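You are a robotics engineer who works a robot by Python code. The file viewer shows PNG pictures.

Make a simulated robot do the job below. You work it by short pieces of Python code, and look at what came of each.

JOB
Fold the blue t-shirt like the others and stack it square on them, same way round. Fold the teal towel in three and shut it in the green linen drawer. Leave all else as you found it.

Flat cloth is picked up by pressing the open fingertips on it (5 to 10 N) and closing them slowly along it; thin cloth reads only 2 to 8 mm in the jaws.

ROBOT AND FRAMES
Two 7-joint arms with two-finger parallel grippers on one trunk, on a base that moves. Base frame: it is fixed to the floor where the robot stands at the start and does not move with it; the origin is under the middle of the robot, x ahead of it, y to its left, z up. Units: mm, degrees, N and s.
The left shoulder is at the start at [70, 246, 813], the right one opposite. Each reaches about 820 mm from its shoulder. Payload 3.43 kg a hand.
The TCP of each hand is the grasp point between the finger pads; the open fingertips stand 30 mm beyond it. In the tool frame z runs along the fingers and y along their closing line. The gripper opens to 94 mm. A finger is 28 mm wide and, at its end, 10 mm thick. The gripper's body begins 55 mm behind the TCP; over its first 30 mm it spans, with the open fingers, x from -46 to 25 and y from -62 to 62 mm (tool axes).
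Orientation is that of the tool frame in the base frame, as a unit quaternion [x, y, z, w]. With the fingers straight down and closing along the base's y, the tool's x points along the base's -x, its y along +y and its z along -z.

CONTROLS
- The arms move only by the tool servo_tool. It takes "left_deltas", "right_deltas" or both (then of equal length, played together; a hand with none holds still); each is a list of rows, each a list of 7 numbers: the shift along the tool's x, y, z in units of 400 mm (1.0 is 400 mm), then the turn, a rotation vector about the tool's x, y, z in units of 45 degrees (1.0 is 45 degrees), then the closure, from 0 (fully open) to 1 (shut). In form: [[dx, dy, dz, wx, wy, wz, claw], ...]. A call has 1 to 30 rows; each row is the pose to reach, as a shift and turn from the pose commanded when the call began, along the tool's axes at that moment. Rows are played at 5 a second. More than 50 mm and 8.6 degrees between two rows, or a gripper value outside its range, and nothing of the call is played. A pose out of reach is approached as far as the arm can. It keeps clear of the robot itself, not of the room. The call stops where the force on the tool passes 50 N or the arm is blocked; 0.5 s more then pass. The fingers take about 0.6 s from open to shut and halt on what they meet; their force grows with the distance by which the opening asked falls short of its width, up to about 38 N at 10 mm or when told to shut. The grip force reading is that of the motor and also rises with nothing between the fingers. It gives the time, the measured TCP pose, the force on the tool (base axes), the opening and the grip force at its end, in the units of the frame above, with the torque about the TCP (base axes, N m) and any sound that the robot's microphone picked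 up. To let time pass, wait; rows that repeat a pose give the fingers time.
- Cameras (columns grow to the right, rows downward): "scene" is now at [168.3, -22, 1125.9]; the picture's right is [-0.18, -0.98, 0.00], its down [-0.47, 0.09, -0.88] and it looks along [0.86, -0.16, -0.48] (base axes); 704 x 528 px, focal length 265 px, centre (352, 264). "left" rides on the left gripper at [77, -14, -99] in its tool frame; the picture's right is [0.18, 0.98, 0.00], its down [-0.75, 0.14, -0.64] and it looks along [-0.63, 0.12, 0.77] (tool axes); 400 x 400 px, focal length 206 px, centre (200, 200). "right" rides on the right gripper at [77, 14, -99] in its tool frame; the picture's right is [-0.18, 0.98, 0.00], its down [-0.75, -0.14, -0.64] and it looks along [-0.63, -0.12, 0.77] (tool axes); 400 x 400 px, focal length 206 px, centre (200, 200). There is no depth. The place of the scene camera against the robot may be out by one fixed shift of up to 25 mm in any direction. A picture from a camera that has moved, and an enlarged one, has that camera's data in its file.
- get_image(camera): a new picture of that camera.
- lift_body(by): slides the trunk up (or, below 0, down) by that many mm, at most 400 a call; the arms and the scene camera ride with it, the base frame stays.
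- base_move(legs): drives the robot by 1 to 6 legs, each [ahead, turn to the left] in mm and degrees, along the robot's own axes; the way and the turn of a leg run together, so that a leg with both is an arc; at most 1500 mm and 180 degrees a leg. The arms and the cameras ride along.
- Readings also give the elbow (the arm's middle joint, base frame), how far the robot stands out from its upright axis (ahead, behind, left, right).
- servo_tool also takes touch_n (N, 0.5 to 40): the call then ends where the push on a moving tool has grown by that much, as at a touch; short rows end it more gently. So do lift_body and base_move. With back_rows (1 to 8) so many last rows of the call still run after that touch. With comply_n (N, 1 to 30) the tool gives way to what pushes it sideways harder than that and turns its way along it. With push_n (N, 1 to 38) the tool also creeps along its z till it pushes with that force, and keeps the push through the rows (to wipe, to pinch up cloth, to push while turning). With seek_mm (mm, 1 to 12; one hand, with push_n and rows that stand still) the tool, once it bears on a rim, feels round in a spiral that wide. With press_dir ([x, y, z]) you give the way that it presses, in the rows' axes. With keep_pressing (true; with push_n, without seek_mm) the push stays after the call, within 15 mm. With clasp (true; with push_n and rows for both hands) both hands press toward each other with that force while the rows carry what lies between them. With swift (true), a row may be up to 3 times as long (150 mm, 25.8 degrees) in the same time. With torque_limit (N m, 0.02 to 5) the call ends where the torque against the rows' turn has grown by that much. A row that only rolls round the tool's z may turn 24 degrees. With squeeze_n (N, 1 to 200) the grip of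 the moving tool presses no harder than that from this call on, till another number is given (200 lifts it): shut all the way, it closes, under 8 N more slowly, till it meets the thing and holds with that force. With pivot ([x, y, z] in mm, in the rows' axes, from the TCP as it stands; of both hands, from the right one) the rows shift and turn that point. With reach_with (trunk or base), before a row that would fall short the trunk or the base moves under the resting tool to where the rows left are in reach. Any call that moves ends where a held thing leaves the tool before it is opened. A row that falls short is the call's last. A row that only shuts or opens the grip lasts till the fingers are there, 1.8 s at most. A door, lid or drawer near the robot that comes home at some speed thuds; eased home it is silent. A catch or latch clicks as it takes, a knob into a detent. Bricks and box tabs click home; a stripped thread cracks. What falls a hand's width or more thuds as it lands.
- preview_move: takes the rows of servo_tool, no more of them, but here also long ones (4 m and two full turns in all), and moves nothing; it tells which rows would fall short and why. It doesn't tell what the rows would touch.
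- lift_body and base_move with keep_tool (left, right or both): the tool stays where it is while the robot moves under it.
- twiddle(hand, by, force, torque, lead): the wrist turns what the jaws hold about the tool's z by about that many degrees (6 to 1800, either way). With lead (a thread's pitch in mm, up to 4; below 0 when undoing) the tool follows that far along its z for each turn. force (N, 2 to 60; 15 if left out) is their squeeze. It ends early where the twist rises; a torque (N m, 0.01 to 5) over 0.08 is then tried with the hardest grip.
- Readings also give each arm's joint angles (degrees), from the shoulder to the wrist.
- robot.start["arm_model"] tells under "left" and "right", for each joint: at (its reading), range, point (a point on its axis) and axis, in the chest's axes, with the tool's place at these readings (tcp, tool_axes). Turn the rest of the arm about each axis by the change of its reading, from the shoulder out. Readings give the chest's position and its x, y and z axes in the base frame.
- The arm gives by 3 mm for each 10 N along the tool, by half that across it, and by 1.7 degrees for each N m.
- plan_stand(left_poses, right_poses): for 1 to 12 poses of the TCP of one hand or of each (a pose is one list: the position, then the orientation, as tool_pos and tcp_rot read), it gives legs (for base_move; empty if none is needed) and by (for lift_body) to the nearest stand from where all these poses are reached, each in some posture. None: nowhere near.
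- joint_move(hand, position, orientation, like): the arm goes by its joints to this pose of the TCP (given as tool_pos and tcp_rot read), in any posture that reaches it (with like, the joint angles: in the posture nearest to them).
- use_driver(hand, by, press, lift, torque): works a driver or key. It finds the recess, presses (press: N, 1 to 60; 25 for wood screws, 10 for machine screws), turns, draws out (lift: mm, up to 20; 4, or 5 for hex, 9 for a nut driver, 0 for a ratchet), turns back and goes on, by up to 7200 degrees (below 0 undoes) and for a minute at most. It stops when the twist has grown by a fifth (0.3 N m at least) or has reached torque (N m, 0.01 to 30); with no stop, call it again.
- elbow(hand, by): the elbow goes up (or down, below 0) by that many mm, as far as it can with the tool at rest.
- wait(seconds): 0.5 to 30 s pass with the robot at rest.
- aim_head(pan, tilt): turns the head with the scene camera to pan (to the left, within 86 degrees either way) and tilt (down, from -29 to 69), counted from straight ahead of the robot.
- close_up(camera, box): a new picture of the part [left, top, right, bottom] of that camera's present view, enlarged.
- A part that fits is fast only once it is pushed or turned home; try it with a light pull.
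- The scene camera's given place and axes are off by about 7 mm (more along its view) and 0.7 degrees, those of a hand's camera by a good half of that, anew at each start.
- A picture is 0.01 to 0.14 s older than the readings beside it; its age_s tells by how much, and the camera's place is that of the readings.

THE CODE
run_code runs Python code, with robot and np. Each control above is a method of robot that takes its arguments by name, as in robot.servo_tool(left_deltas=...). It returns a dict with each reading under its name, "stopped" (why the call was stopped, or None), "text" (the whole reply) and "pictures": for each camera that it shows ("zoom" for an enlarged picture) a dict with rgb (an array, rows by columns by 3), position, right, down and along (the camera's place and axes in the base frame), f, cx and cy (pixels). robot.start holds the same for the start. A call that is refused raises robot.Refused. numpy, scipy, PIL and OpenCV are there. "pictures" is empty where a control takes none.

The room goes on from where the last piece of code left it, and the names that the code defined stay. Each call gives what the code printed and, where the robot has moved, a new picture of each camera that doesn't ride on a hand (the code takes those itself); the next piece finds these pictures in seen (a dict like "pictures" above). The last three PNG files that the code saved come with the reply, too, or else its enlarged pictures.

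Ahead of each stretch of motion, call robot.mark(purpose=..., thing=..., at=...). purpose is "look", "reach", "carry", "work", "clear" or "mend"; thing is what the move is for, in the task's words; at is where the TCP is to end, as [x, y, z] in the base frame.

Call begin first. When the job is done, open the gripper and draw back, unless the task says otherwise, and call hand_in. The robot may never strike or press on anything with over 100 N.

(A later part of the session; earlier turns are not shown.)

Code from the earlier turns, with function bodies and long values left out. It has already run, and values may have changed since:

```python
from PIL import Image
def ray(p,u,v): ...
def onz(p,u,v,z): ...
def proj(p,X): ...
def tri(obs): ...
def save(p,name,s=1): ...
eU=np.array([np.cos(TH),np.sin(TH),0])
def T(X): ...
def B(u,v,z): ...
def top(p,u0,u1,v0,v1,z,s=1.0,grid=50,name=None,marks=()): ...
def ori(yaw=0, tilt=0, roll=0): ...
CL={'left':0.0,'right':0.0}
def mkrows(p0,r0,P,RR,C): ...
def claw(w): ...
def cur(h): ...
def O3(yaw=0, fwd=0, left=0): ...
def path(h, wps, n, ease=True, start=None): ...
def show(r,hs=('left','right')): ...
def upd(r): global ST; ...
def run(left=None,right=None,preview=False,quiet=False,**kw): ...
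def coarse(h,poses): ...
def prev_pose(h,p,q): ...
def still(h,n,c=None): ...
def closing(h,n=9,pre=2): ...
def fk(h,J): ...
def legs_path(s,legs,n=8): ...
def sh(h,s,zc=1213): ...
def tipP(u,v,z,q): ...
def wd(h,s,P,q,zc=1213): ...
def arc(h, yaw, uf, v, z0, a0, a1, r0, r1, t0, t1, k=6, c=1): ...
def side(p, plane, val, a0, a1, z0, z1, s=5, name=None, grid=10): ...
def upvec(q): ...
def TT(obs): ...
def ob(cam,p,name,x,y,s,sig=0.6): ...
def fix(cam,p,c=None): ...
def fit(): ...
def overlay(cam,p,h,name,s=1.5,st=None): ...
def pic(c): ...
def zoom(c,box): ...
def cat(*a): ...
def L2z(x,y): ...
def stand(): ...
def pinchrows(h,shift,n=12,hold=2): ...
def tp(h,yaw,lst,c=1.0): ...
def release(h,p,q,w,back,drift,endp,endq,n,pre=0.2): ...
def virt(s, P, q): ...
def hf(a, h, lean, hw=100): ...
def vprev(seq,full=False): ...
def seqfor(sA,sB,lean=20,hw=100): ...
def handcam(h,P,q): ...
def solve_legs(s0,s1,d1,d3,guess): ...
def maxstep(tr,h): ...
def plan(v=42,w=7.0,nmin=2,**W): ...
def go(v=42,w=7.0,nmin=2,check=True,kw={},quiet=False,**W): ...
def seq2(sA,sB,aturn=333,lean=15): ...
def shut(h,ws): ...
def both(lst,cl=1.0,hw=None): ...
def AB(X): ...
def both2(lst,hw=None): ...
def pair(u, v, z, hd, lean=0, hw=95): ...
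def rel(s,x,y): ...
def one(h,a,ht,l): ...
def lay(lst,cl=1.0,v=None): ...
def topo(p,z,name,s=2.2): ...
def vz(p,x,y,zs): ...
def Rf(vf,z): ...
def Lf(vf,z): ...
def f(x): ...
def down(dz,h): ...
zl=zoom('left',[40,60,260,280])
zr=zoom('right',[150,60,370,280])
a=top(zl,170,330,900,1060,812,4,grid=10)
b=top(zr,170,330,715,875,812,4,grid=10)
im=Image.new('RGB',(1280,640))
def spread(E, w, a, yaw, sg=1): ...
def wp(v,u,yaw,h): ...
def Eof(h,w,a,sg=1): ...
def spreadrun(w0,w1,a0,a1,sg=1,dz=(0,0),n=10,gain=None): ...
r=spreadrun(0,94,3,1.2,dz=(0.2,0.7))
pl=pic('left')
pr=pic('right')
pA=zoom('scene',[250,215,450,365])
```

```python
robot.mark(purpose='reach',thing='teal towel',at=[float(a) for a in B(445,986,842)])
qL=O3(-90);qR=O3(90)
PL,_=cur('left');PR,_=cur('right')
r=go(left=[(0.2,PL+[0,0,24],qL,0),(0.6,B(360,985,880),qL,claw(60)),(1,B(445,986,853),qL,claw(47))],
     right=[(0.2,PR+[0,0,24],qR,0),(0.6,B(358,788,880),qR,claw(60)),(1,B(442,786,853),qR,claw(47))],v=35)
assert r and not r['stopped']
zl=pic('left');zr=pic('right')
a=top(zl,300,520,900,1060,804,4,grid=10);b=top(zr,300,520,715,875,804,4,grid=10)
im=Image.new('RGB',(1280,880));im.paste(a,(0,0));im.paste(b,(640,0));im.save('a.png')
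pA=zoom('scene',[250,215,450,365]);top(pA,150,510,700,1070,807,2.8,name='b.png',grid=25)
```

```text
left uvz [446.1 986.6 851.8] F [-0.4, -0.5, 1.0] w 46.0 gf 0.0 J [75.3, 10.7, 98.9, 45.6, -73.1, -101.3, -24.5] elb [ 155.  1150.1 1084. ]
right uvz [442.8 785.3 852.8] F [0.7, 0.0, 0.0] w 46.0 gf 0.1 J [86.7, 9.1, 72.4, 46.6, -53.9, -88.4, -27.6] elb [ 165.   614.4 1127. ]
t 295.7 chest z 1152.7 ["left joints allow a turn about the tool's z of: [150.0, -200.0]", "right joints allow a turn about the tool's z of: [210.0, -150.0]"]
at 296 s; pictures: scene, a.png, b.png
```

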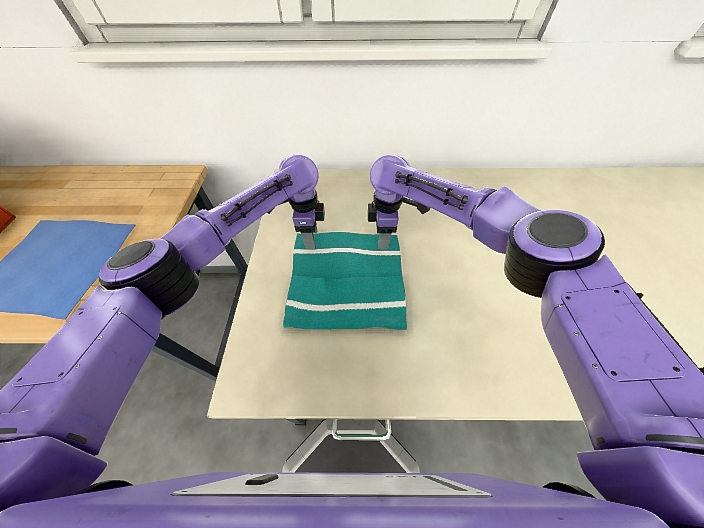

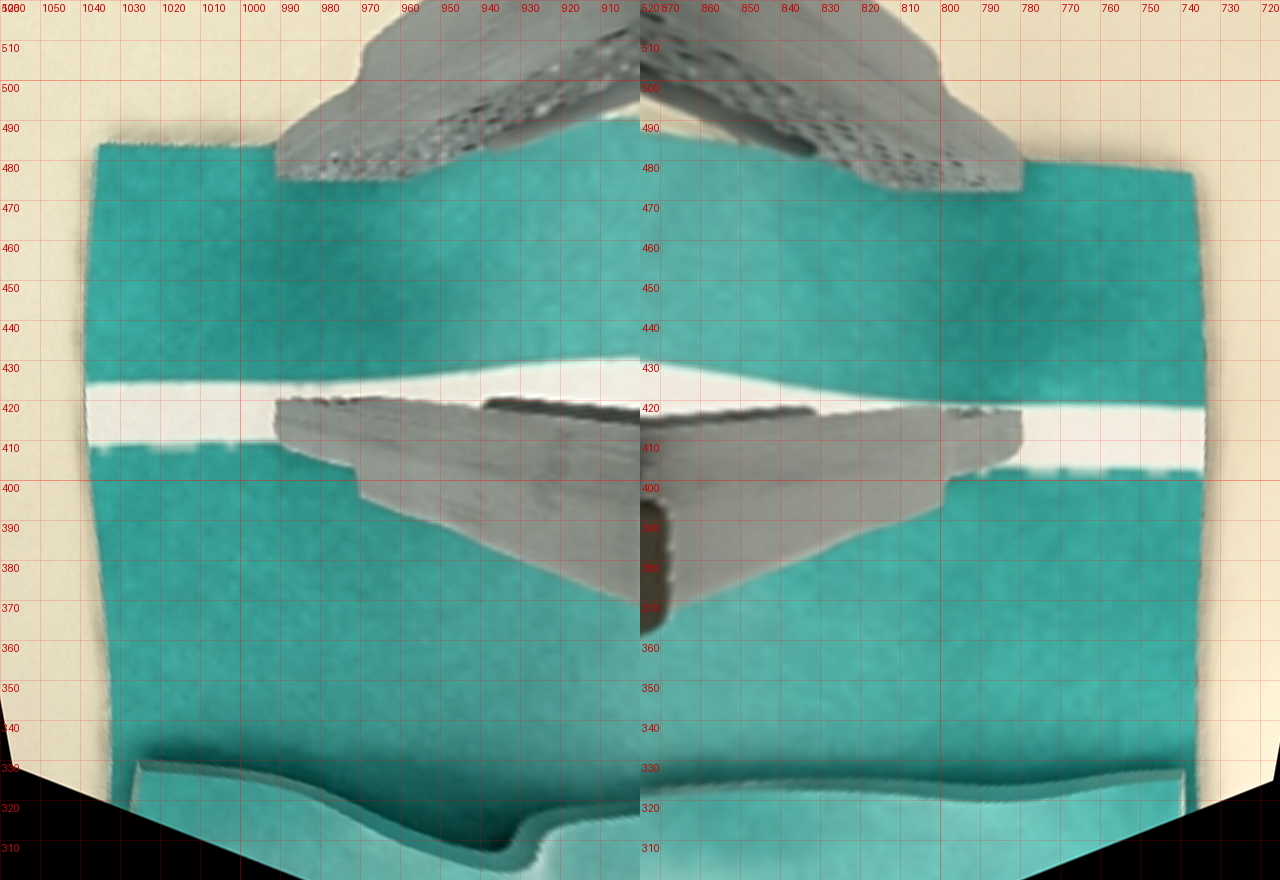

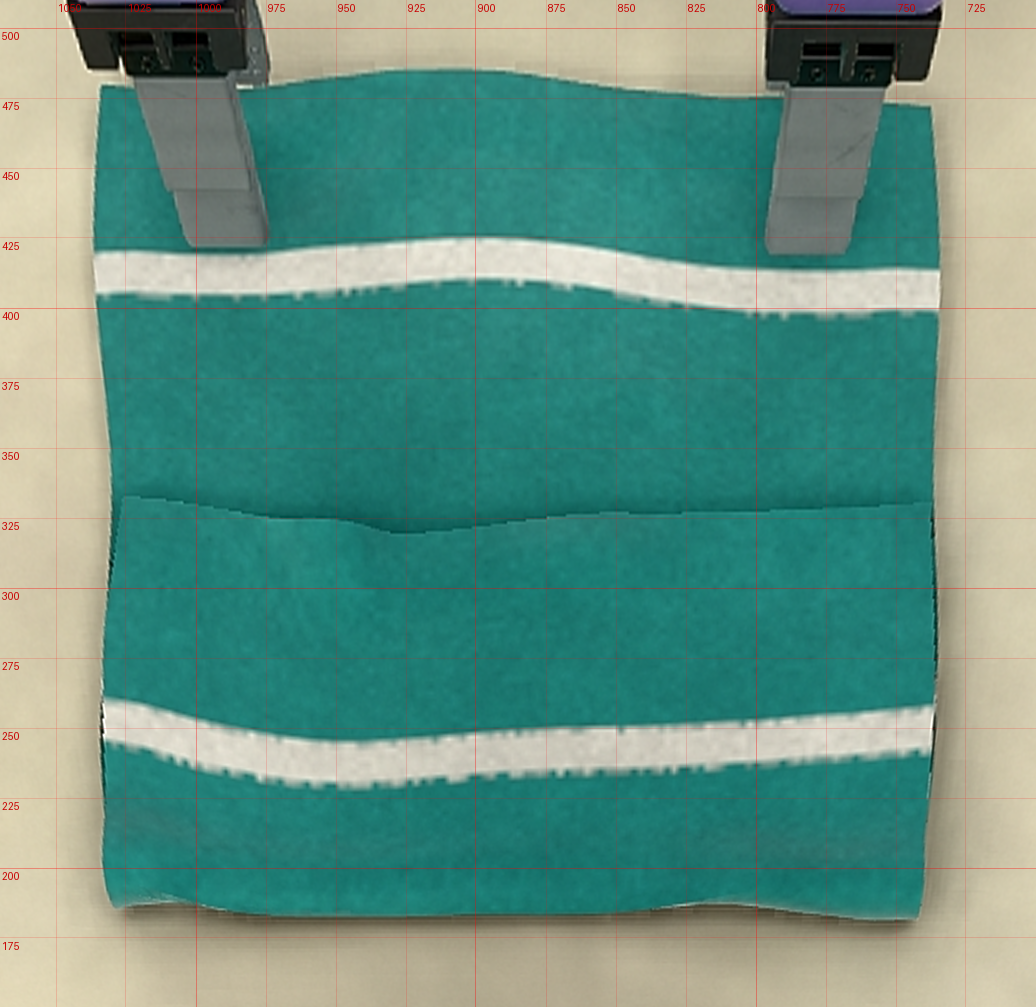

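```python
r=go(left=[(1,B(448,986,841),qL,claw(47))],right=[(1,B(445,787,841),qR,claw(47))],v=10,quiet=True)
assert r and not r['stopped']
robot.mark(purpose='work',thing='teal towel',at=[float(a) for a in B(448,986,834)])
r=upd(robot.servo_tool(left_deltas=still('left',6),right_deltas=still('right',6),push_n=8));show(r)
assert r['left_force'][2]>5 and r['right_force'][2]>5
ws=[38,31,24,16,0]
r=upd(robot.servo_tool(left_deltas=shut('left',ws),right_deltas=shut('right',ws),push_n=8));CL['left']=CL['right']=1.0;show(r)
pl=pic('left');pr=pic('right');save(pl,'a.png',2);save(pr,'b.png',2)
pA=zoom('scene',[250,215,450,365]);top(pA,150,510,700,1070,807,2.8,name='c.png',grid=25)
```

```text
left uvz [447.8 985.3 833.8] F [0.2, -1.1, 7.8] w 46.0 gf 0.1 J [74.3, 8.6, 97.5, 41.5, -74.6, -97.9, -27.1] elb [ 154.7 1139.7 1078. ]
right uvz [444.9 787.3 833.8] F [2.1, -1.3, 7.5] w 46.0 gf 0.0 J [84.3, 6.2, 71.4, 41.4, -54.3, -86.8, -29.6] elb [ 163.   629.4 1115. ]
t 298.3 chest z 1152.8 ["left joints allow a turn about the tool's z of: [140.0, -200.0]", "right joints allow a turn about the tool's z of: [210.0, -140.0]"]
left uvz [447.4 985.  834.7] F [-0.9, -1.5, 8.0] w 7.2 gf 20.4 J [74.6, 8.5, 96.9, 41.5, -74.3, -97.8, -27.0] elb [ 154.9 1138.7 1079. ]
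right uvz [444.5 787.8 833.7] F [0.3, -0.5, 8.7] w 8.0 gf 4.9 J [84.3, 5.9, 71.2, 40.8, -53.8, -86.8, -30.0] elb [ 163.7  630.6 1114. ]
t 304.4 chest z 1152.8 ["left joints allow a turn about the tool's z of: [140.0, -200.0]", "right joints allow a turn about the tool's z of: [210.0, -140.0]"]
at 304 s; pictures: scene, a.png, b.png, c.png
```

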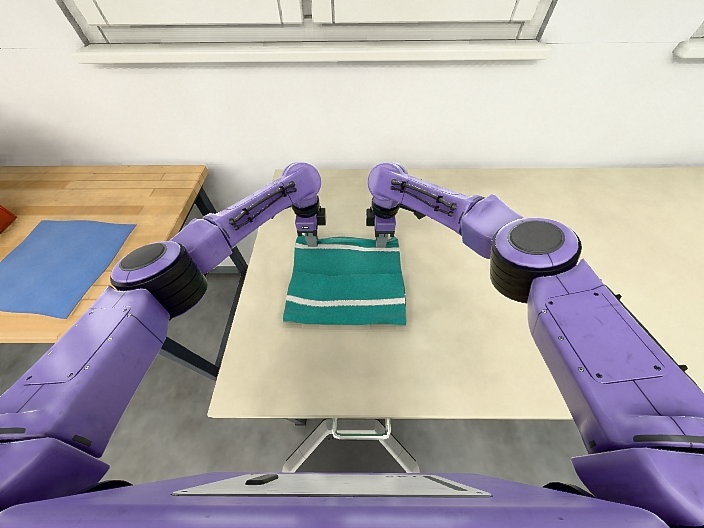

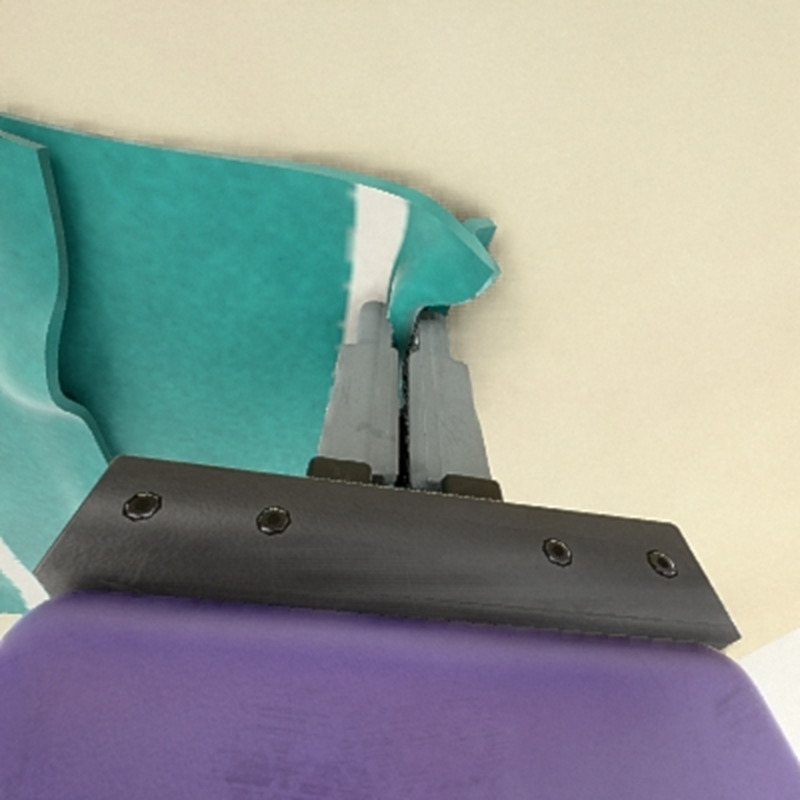

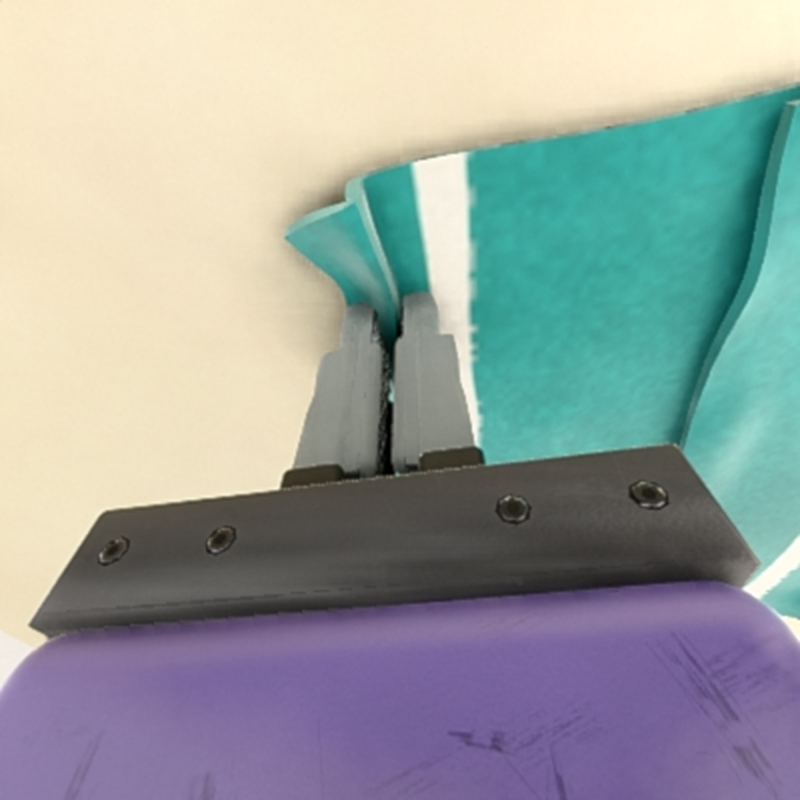

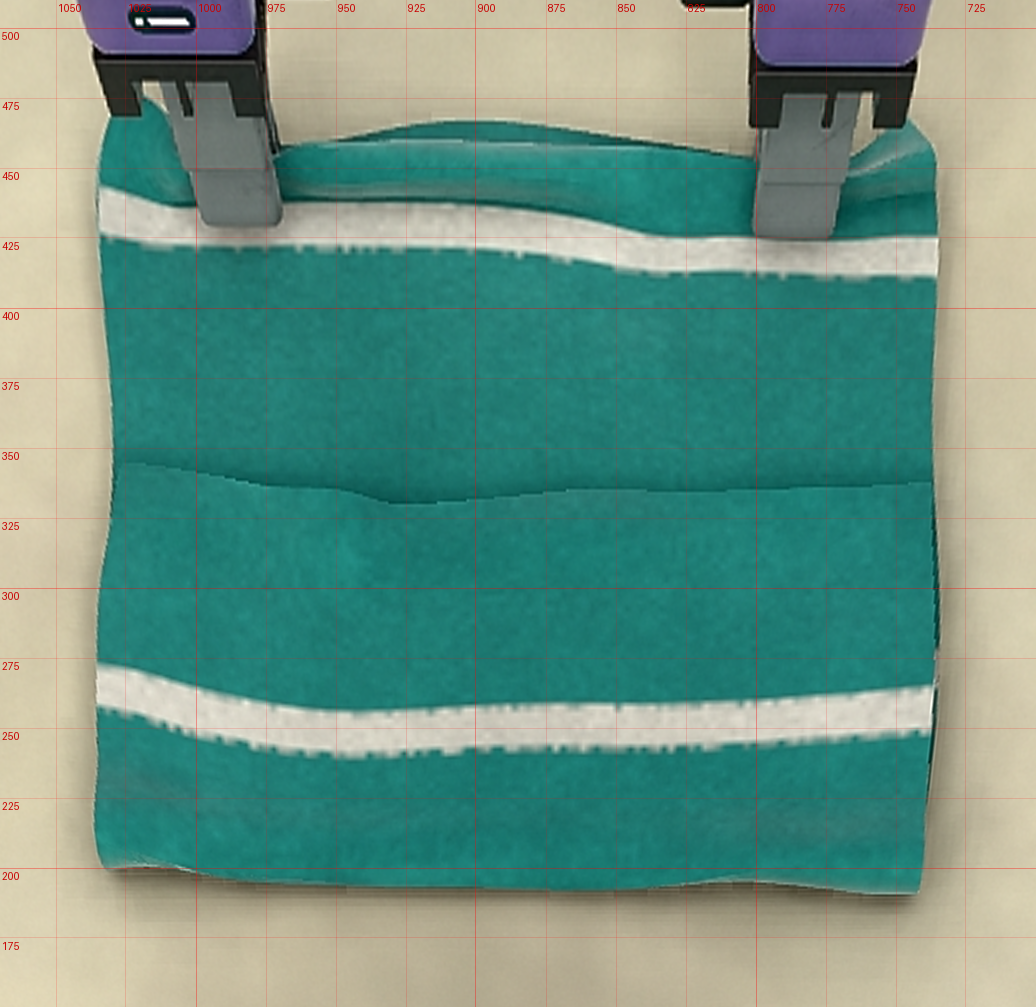

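```python
pts=[(0.25,418,886.5,838),(0.5,350,887,892),(0.75,295,887.5,864),(1,254.5,888,823)]
robot.mark(purpose='work',thing='teal towel',at=[float(a) for a in B(258,987,853)])
r=go(left=[(s,tipP(u+3.5*s,v+99,z,qL),qL,1.0) for s,u,v,z in pts],right=[(s,tipP(u-3.5*s,v-99,z,qR),qR,1.0) for s,u,v,z in pts],v=20)
assert r and not r['stopped']
pl=pic('left');pr=pic('right');save(pl,'a.png',2);save(pr,'b.png',2)
a=top(pl,170,380,900,1060,815,4,grid=10);b=top(pr,170,380,715,875,815,4,grid=10)
im=Image.new('RGB',(1280,840));im.paste(a,(0,0));im.paste(b,(640,0));im.save('c.png')
```

```text
left uvz [258.8 987.4 850.7] F [0.2, -2.2, 1.6] w 6.8 gf 20.0 J [73.7, 39.0, 90.1, 106.1, -73.7, -100.8, 9.0] elb [ 107.6 1284.5 1085. ]
right uvz [251.7 789.2 850.3] F [1.9, 0.9, 2.0] w 4.2 gf 36.1 J [98.8, 30.8, 61.9, 106.1, -67.1, -77.4, 5.4] elb [ 137.   506.5 1179. ]
t 307.9 chest z 1152.9 ["left joints allow a turn about the tool's z of: [180.0, -170.0]", "right joints allow a turn about the tool's z of: [230.0, -180.0]"]
at 308 s; pictures: scene, a.png, b.png, c.png
```

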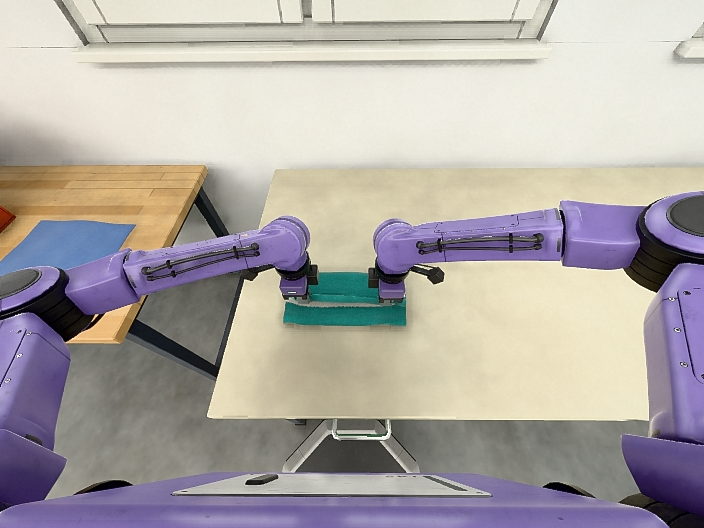

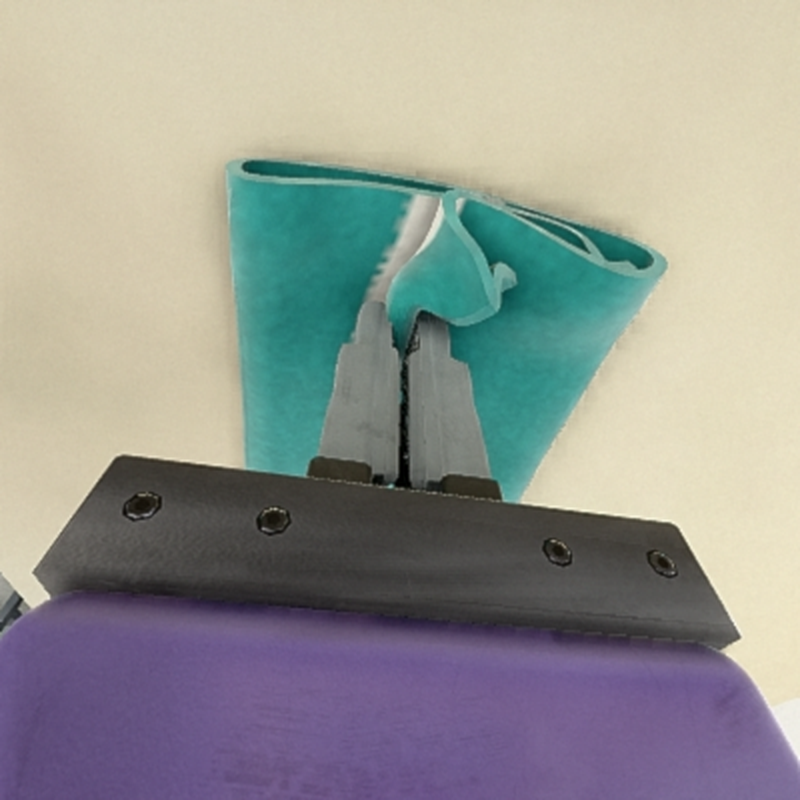

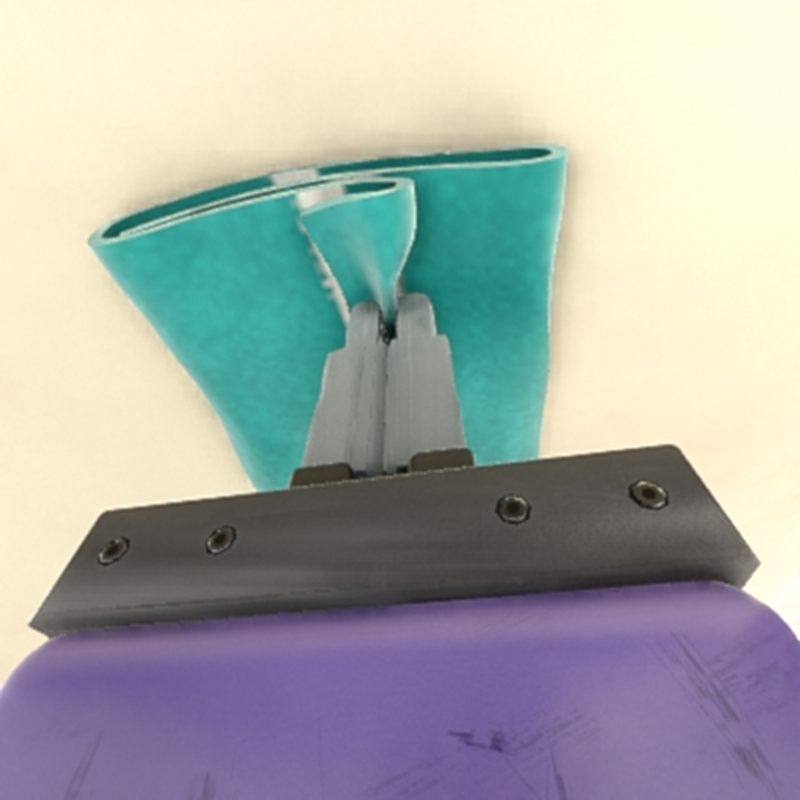

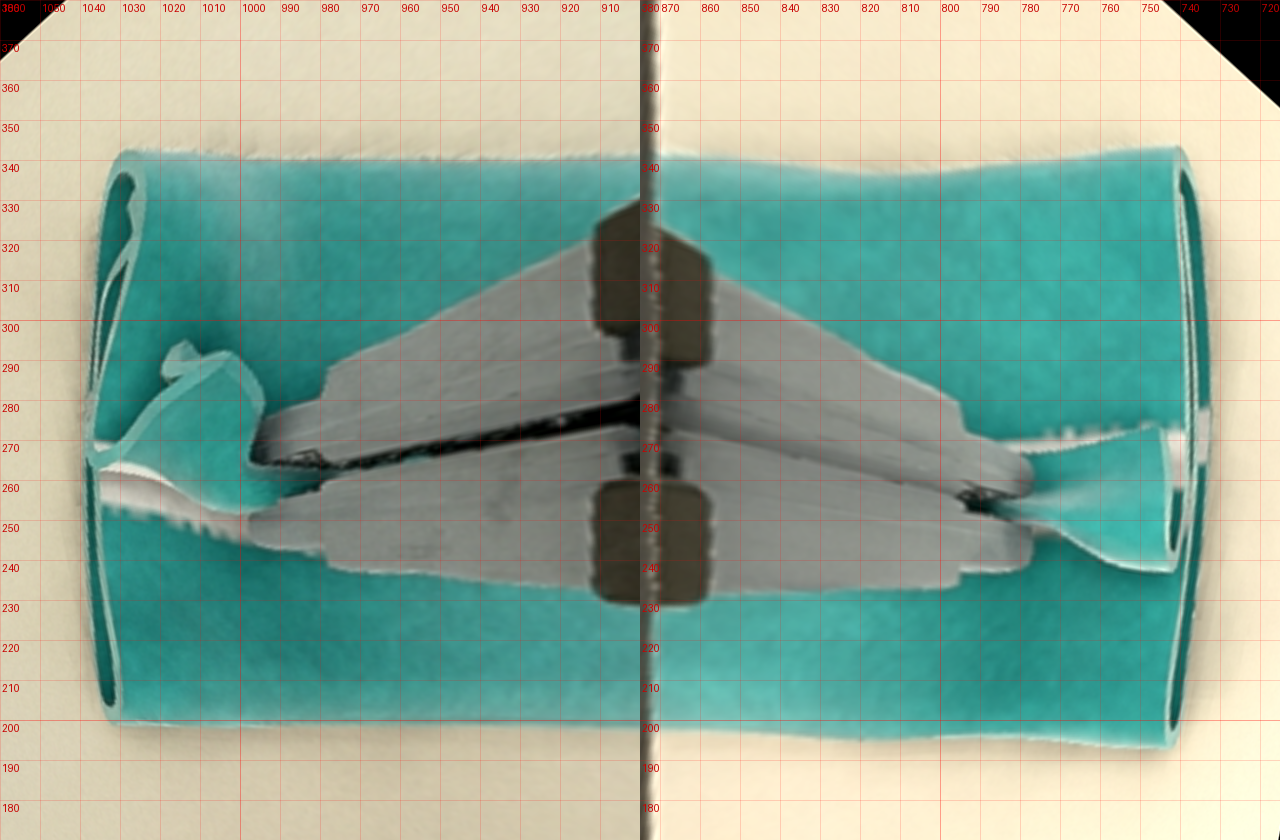

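```python
PL,_=cur('left');PR,_=cur('right')
robot.mark(purpose='clear',thing='teal towel',at=[float(a) for a in PL+[0,0,35]+20*eU])
def w_(P,q): return [(0.25,P+[0,0,3],q,claw(22)),(0.5,P+[0,0,7]+3*eU,q,claw(60)),(0.8,P+[0,0,28]+6*eU,q,claw(60)),(1,P+[0,0,36]+20*eU,q,claw(55))]
r=go(left=w_(PL,qL),right=w_(PR,qR),v=20,nmin=8)
assert r and not r['stopped']
pl=pic('left');pr=pic('right');save(pl,'a.png',2);save(pr,'b.png',2)
a=top(pl,170,380,900,1060,815,4,grid=10);b=top(pr,170,380,715,875,815,4,grid=10)
im=Image.new('RGB',(1280,840));im.paste(a,(0,0));im.paste(b,(640,0));im.save('c.png')
```

```text
left uvz [279.4 988.4 885.5] F [-0.3, -0.3, -0.4] w 54.0 gf 0.0 J [77.6, 37.9, 91.8, 103.2, -67.5, -104.7, 8.3] elb [ 114.  1279.9 1101. ]
right uvz [272.  788.4 885.2] F [0.2, 0.0, 0.0] w 54.3 gf 0.1 J [101.6, 31.1, 64.3, 103.6, -60.9, -81.5, 2.3] elb [ 134.1  505.7 1194. ]
t 310.2 chest z 1153.3 ["left joints allow a turn about the tool's z of: [190.0, -170.0]", "right joints allow a turn about the tool's z of: [230.0, -180.0]"]
at 310 s; pictures: scene, a.png, b.png, c.png
```

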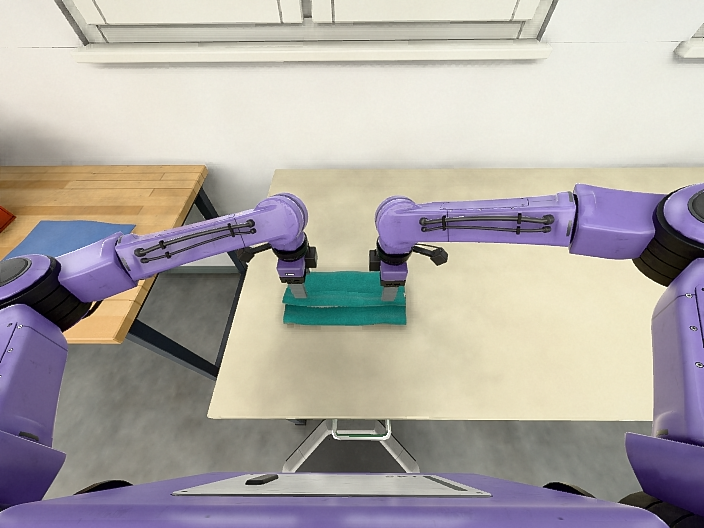

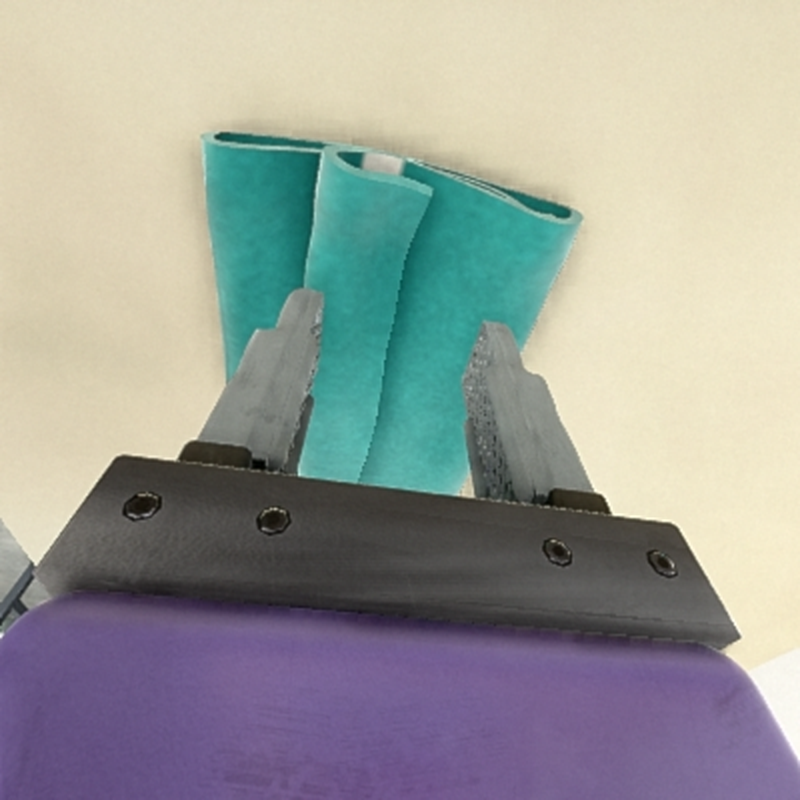

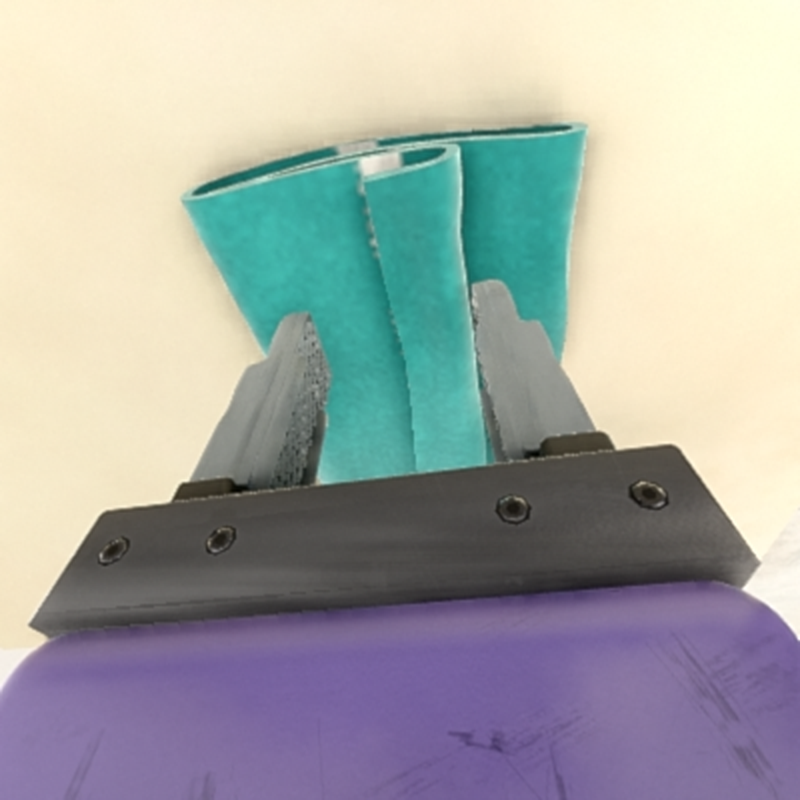

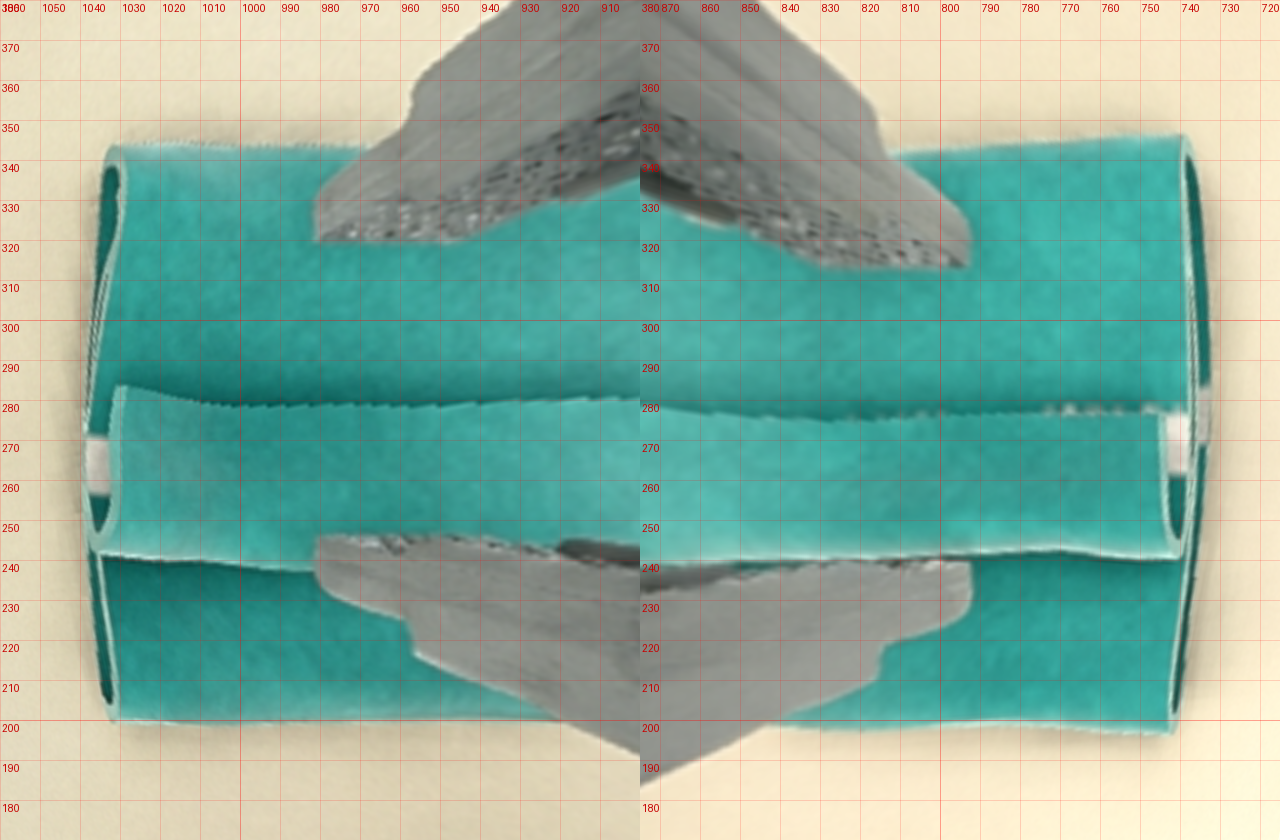

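```python
robot.mark(purpose='work',thing='teal towel',at=[float(a) for a in B(292,986,842)])
def wp(v,u,yaw): return [(0.55,*spread((u+1,v,840),0,2,yaw,-1)),(1,*spread((u,v,816),0,3,yaw,-1))]
r=go(left=wp(985,300,-90),right=wp(790,298,90),v=14,nmin=6,quiet=True)
assert r and not r['stopped']
r=upd(robot.servo_tool(left_deltas=still('left',5),right_deltas=still('right',5),push_n=5));show(r)
pl=pic('left');pr=pic('right');save(pl,'a.png',2);save(pr,'b.png',2)
```

```text
left uvz [292.5 984.7 841.4] F [0.2, -0.6, 2.9] w 0.0 gf 29.9 J [73.3, 33.9, 90.9, 95.0, -70.8, -101.6, 3.0] elb [ 119.9 1261.8 1080. ]
right uvz [291.2 790.3 841. ] F [1.4, -0.4, 3.2] w 0.0 gf 29.8 J [95.0, 27.1, 64.1, 93.7, -61.0, -79.9, -3.3] elb [ 145.6  524.3 1164. ]
t 313.7 chest z 1153.3 ["left joints allow a turn about the tool's z of: [180.0, -240.0]", "right joints allow a turn about the tool's z of: [230.0, -180.0]"]
at 314 s; pictures: scene, a.png, b.png
```

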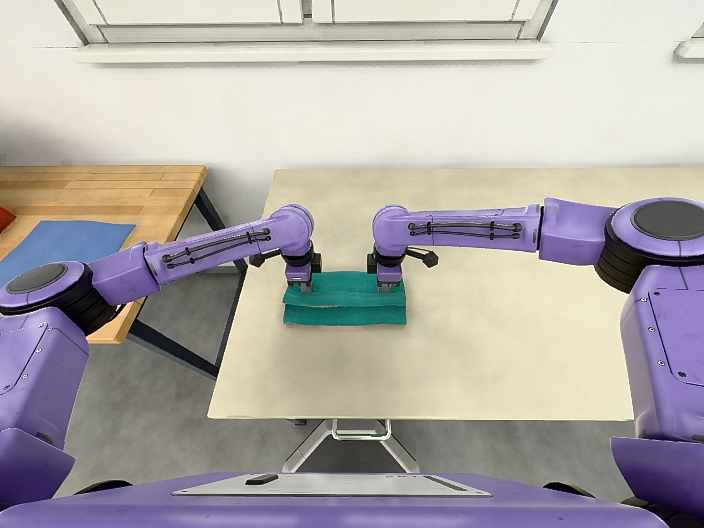

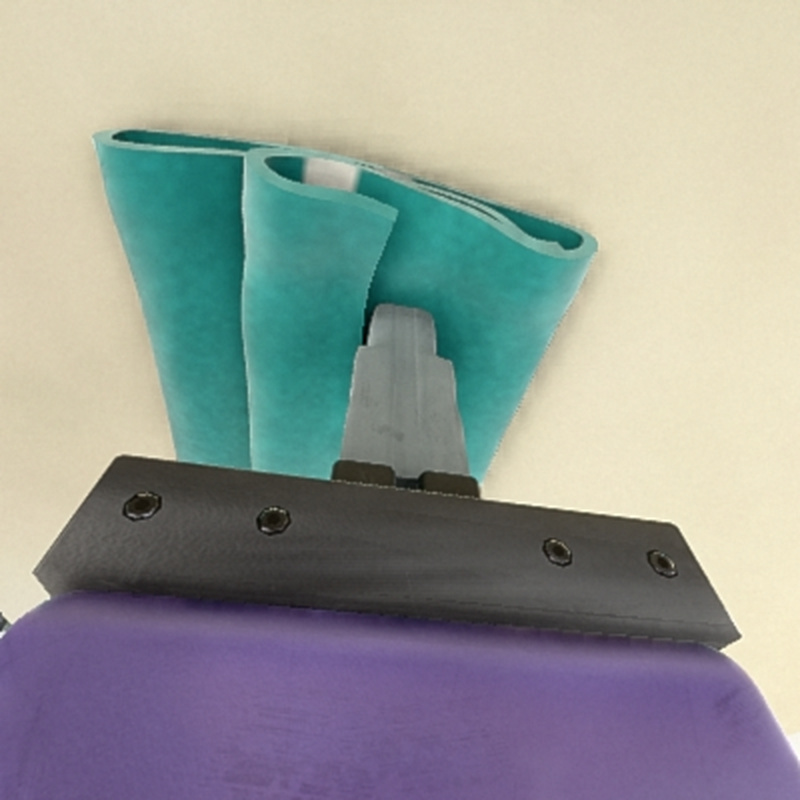

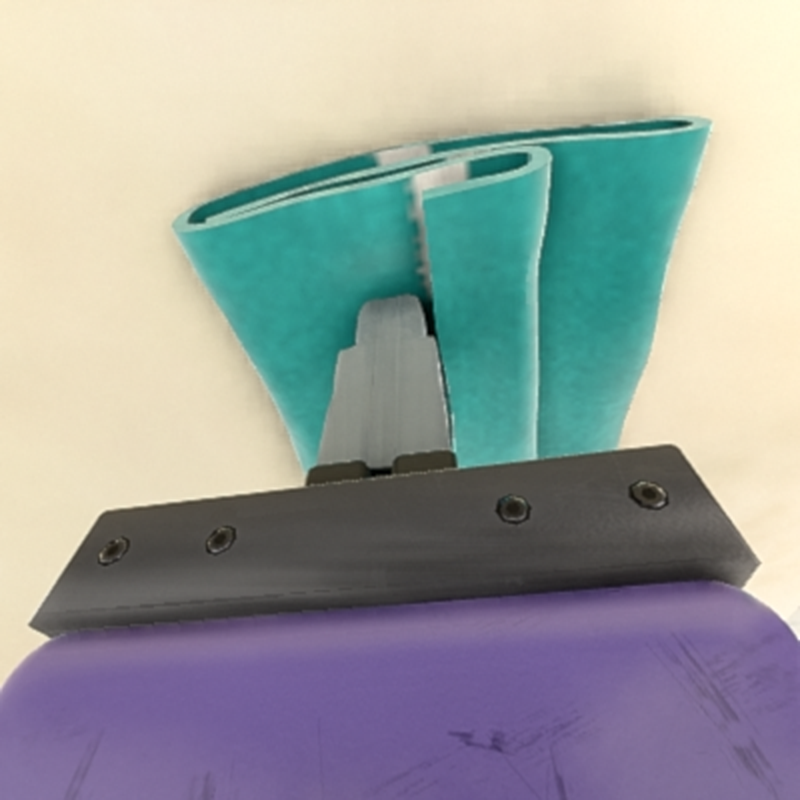

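```python
robot.mark(purpose='work',thing='teal towel',at=[float(a) for a in B(246,985,843)])
r=spreadrun(0,94,3,1.4,sg=-1,dz=(0.7,0.7))
pl=pic('left');pr=pic('right');save(pl,'a.png',2);save(pr,'b.png',2)
pA=zoom('scene',[250,215,450,365]);save(pA,'c.png',1.4)
```

```text
left uvz [245.5 985.  842.3] F [1.2, -0.6, 2.4] w 93.9 gf 0.2 J [73.1, 38.9, 89.1, 107.2, -73.7, -100.7, 10.2] elb [ 106.7 1284.1 1081. ]
right uvz [244.2 790.5 842. ] F [1.9, -0.8, 3.5] w 93.9 gf 0.1 J [97.7, 30.7, 61.8, 106.3, -67.3, -76.9, 5.0] elb [ 136.7  507.5 1174. ]
t 316.2 chest z 1152.5 ["left joints allow a turn about the tool's z of: [190.0, -170.0]", "right joints allow a turn about the tool's z of: [230.0, -180.0]"]
at 316 s; pictures: scene, a.png, b.png, c.png
```

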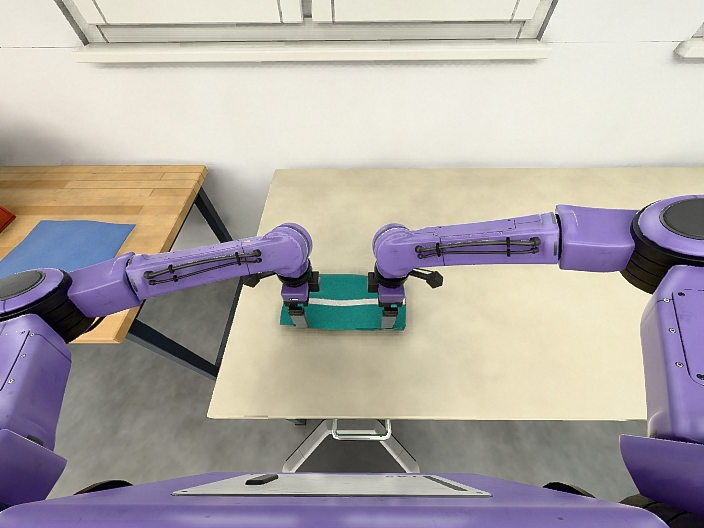

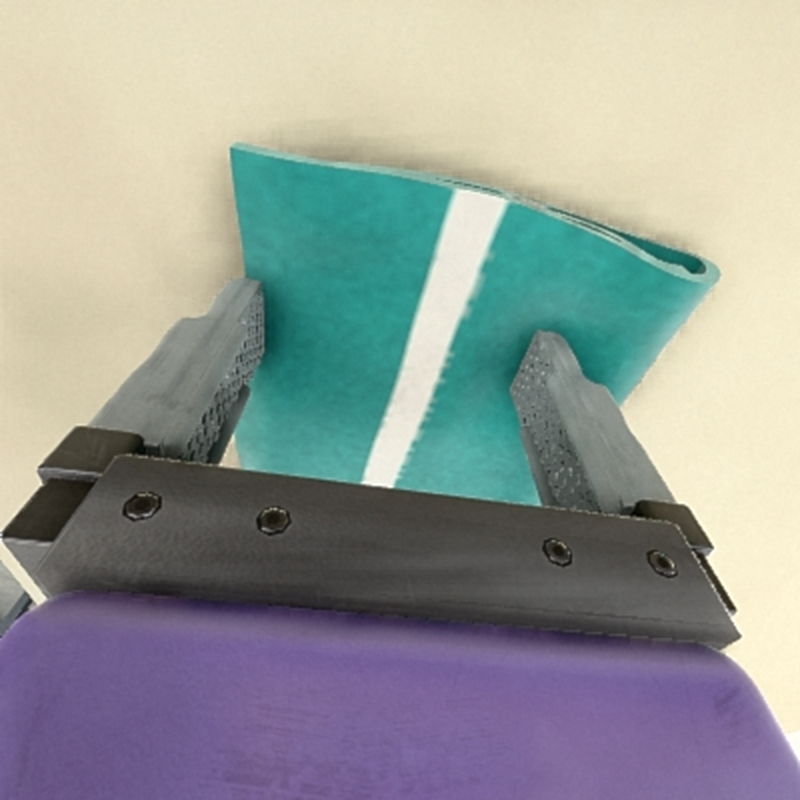

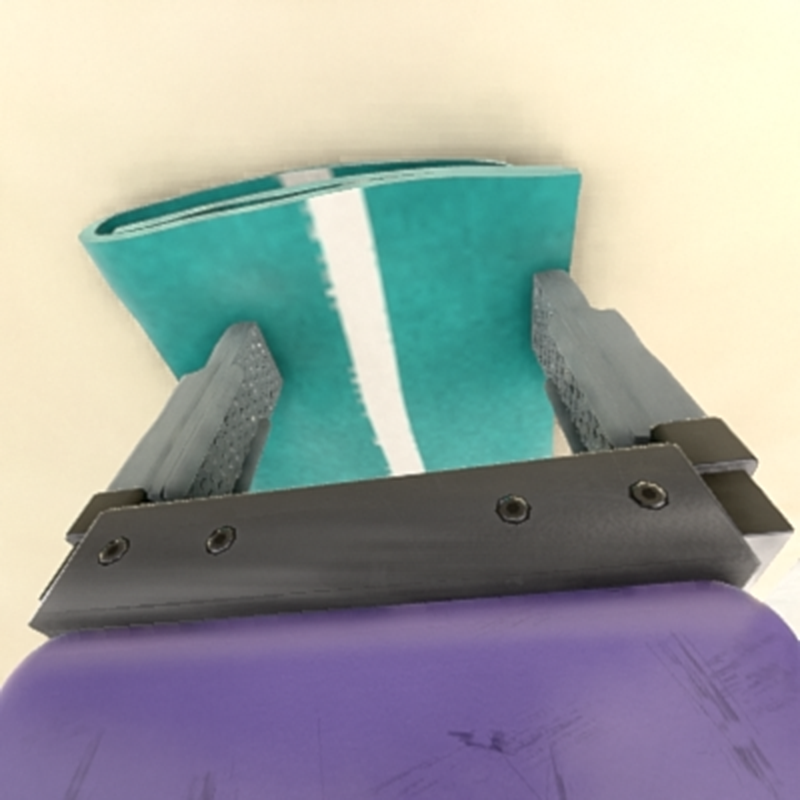

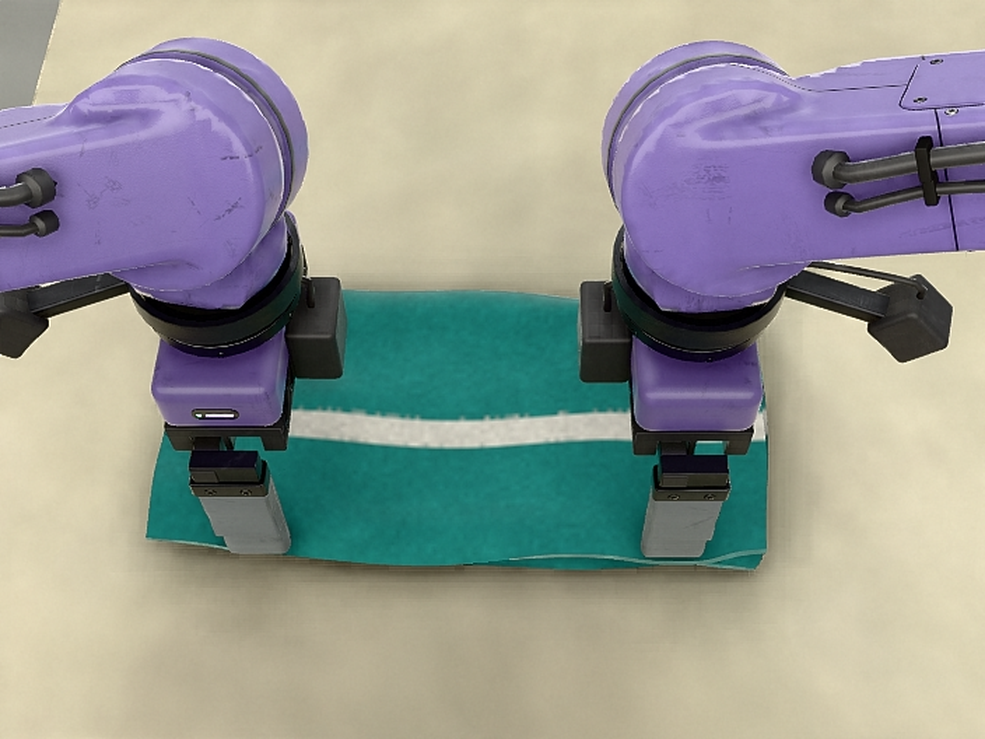

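```python
a=top(pl,170,380,900,1060,812,4,grid=10);b=top(pr,170,380,715,875,812,4,grid=10)
im=Image.new('RGB',(1280,840));im.paste(a,(0,0));im.paste(b,(640,0));im.save('a.png')
for ub in(-500,-560,-620):
    s=(ub,876,0);qh=O3(90,55)
    print(ub,'handle',vprev([(s,None,(B(u,849,z),q)) for u,z,q in((-80,860,O3(90,30)),(-100,770,qh),(-33,718,qh),(-130,718,qh),(-230,718,qh),(-330,718,qh))]))
    print(ub,'towel',vprev([(s,*pair(u,v,z,0,-l,hw)) for u,v,z,l,hw in((-50,888,860,50,85),(5,888,813,50,85),(30,880,900,35,85),(0,860,960,15,85),(-25,849,800,15,85),(-90,849,730,20,85),(-150,849,675,25,85))]))
```

```text
-500 handle every row is in reach
-500 towel every row is in reach
-560 handle every row is in reach
-560 towel every row is in reach
-620 handle every row is in reach
-620 towel every row is in reach
at 316 s; pictures: scene, a.png
```

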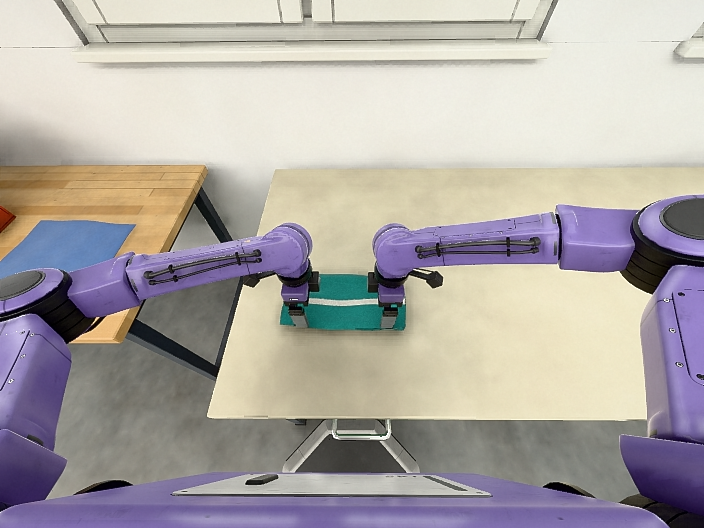

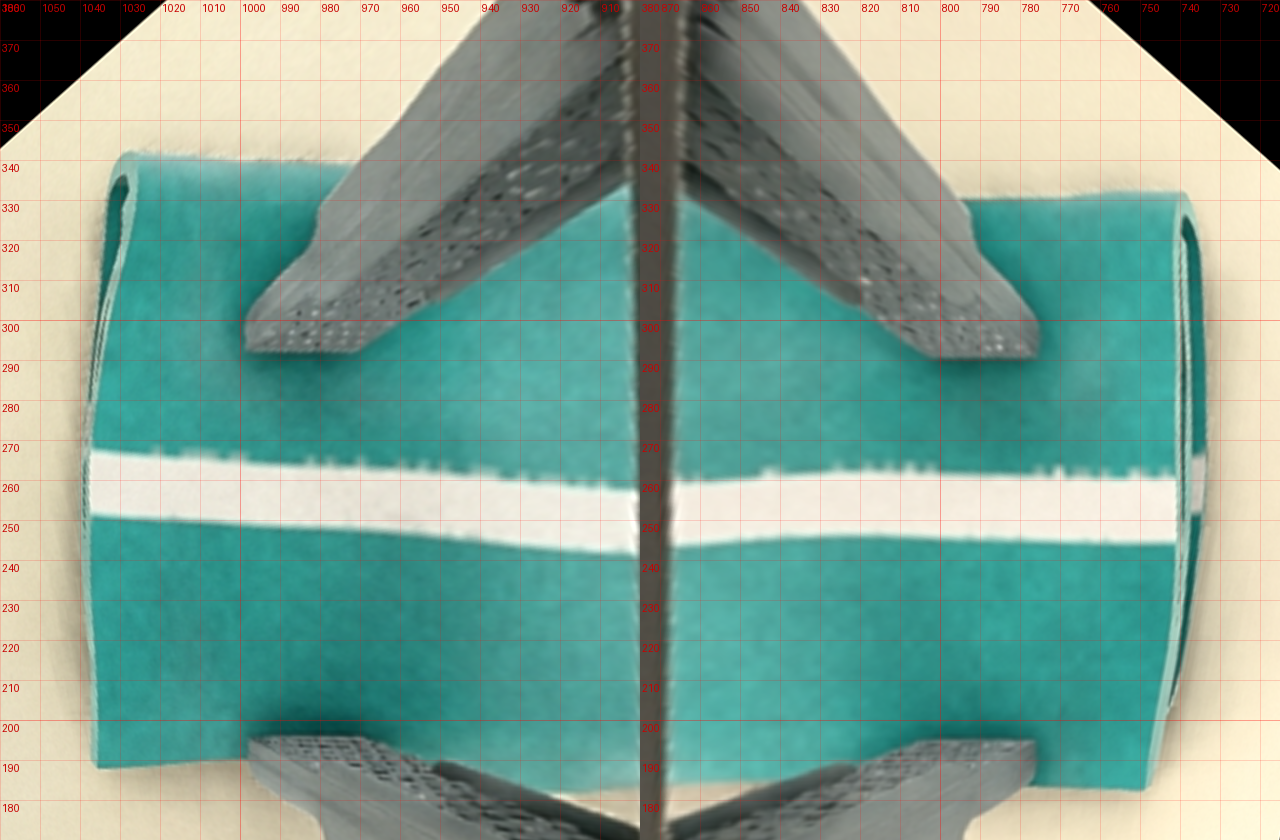

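```python
robot.mark(purpose='carry',thing='teal towel',at=[float(a) for a in B(24,985,842)])
r=upd(robot.base_move(legs=[[-222,0]]));show(r);print(stand())
pl=pic('left');pr=pic('right')
a=top(pl,-60,150,900,1060,812,4,grid=10);b=top(pr,-60,150,715,875,812,4,grid=10)
im=Image.new('RGB',(1280,840));im.paste(a,(0,0));im.paste(b,(640,0));im.save('a.png')
pA=zoom('scene',[250,235,450,385]);save(pA,'c.png',1.4)
```

```text
left uvz [ 22.4 985.7 841.9] F [-0.4, 0.0, 3.7] w 93.5 gf 0.0 J [73.1, 39.0, 89.1, 107.3, -73.6, -100.7, 10.2] elb [-116.  1284.5 1081. ]
right uvz [ 20.3 791.3 841.1] F [-1.1, 0.6, 4.2] w 93.5 gf 0.1 J [97.7, 30.7, 61.7, 106.5, -67.4, -76.9, 5.2] elb [ -86.   507.8 1174. ]
t 318.0 chest z 1152.6 []
[-418.3  879.     0.1]
at 318 s; pictures: scene, a.png, c.png
```

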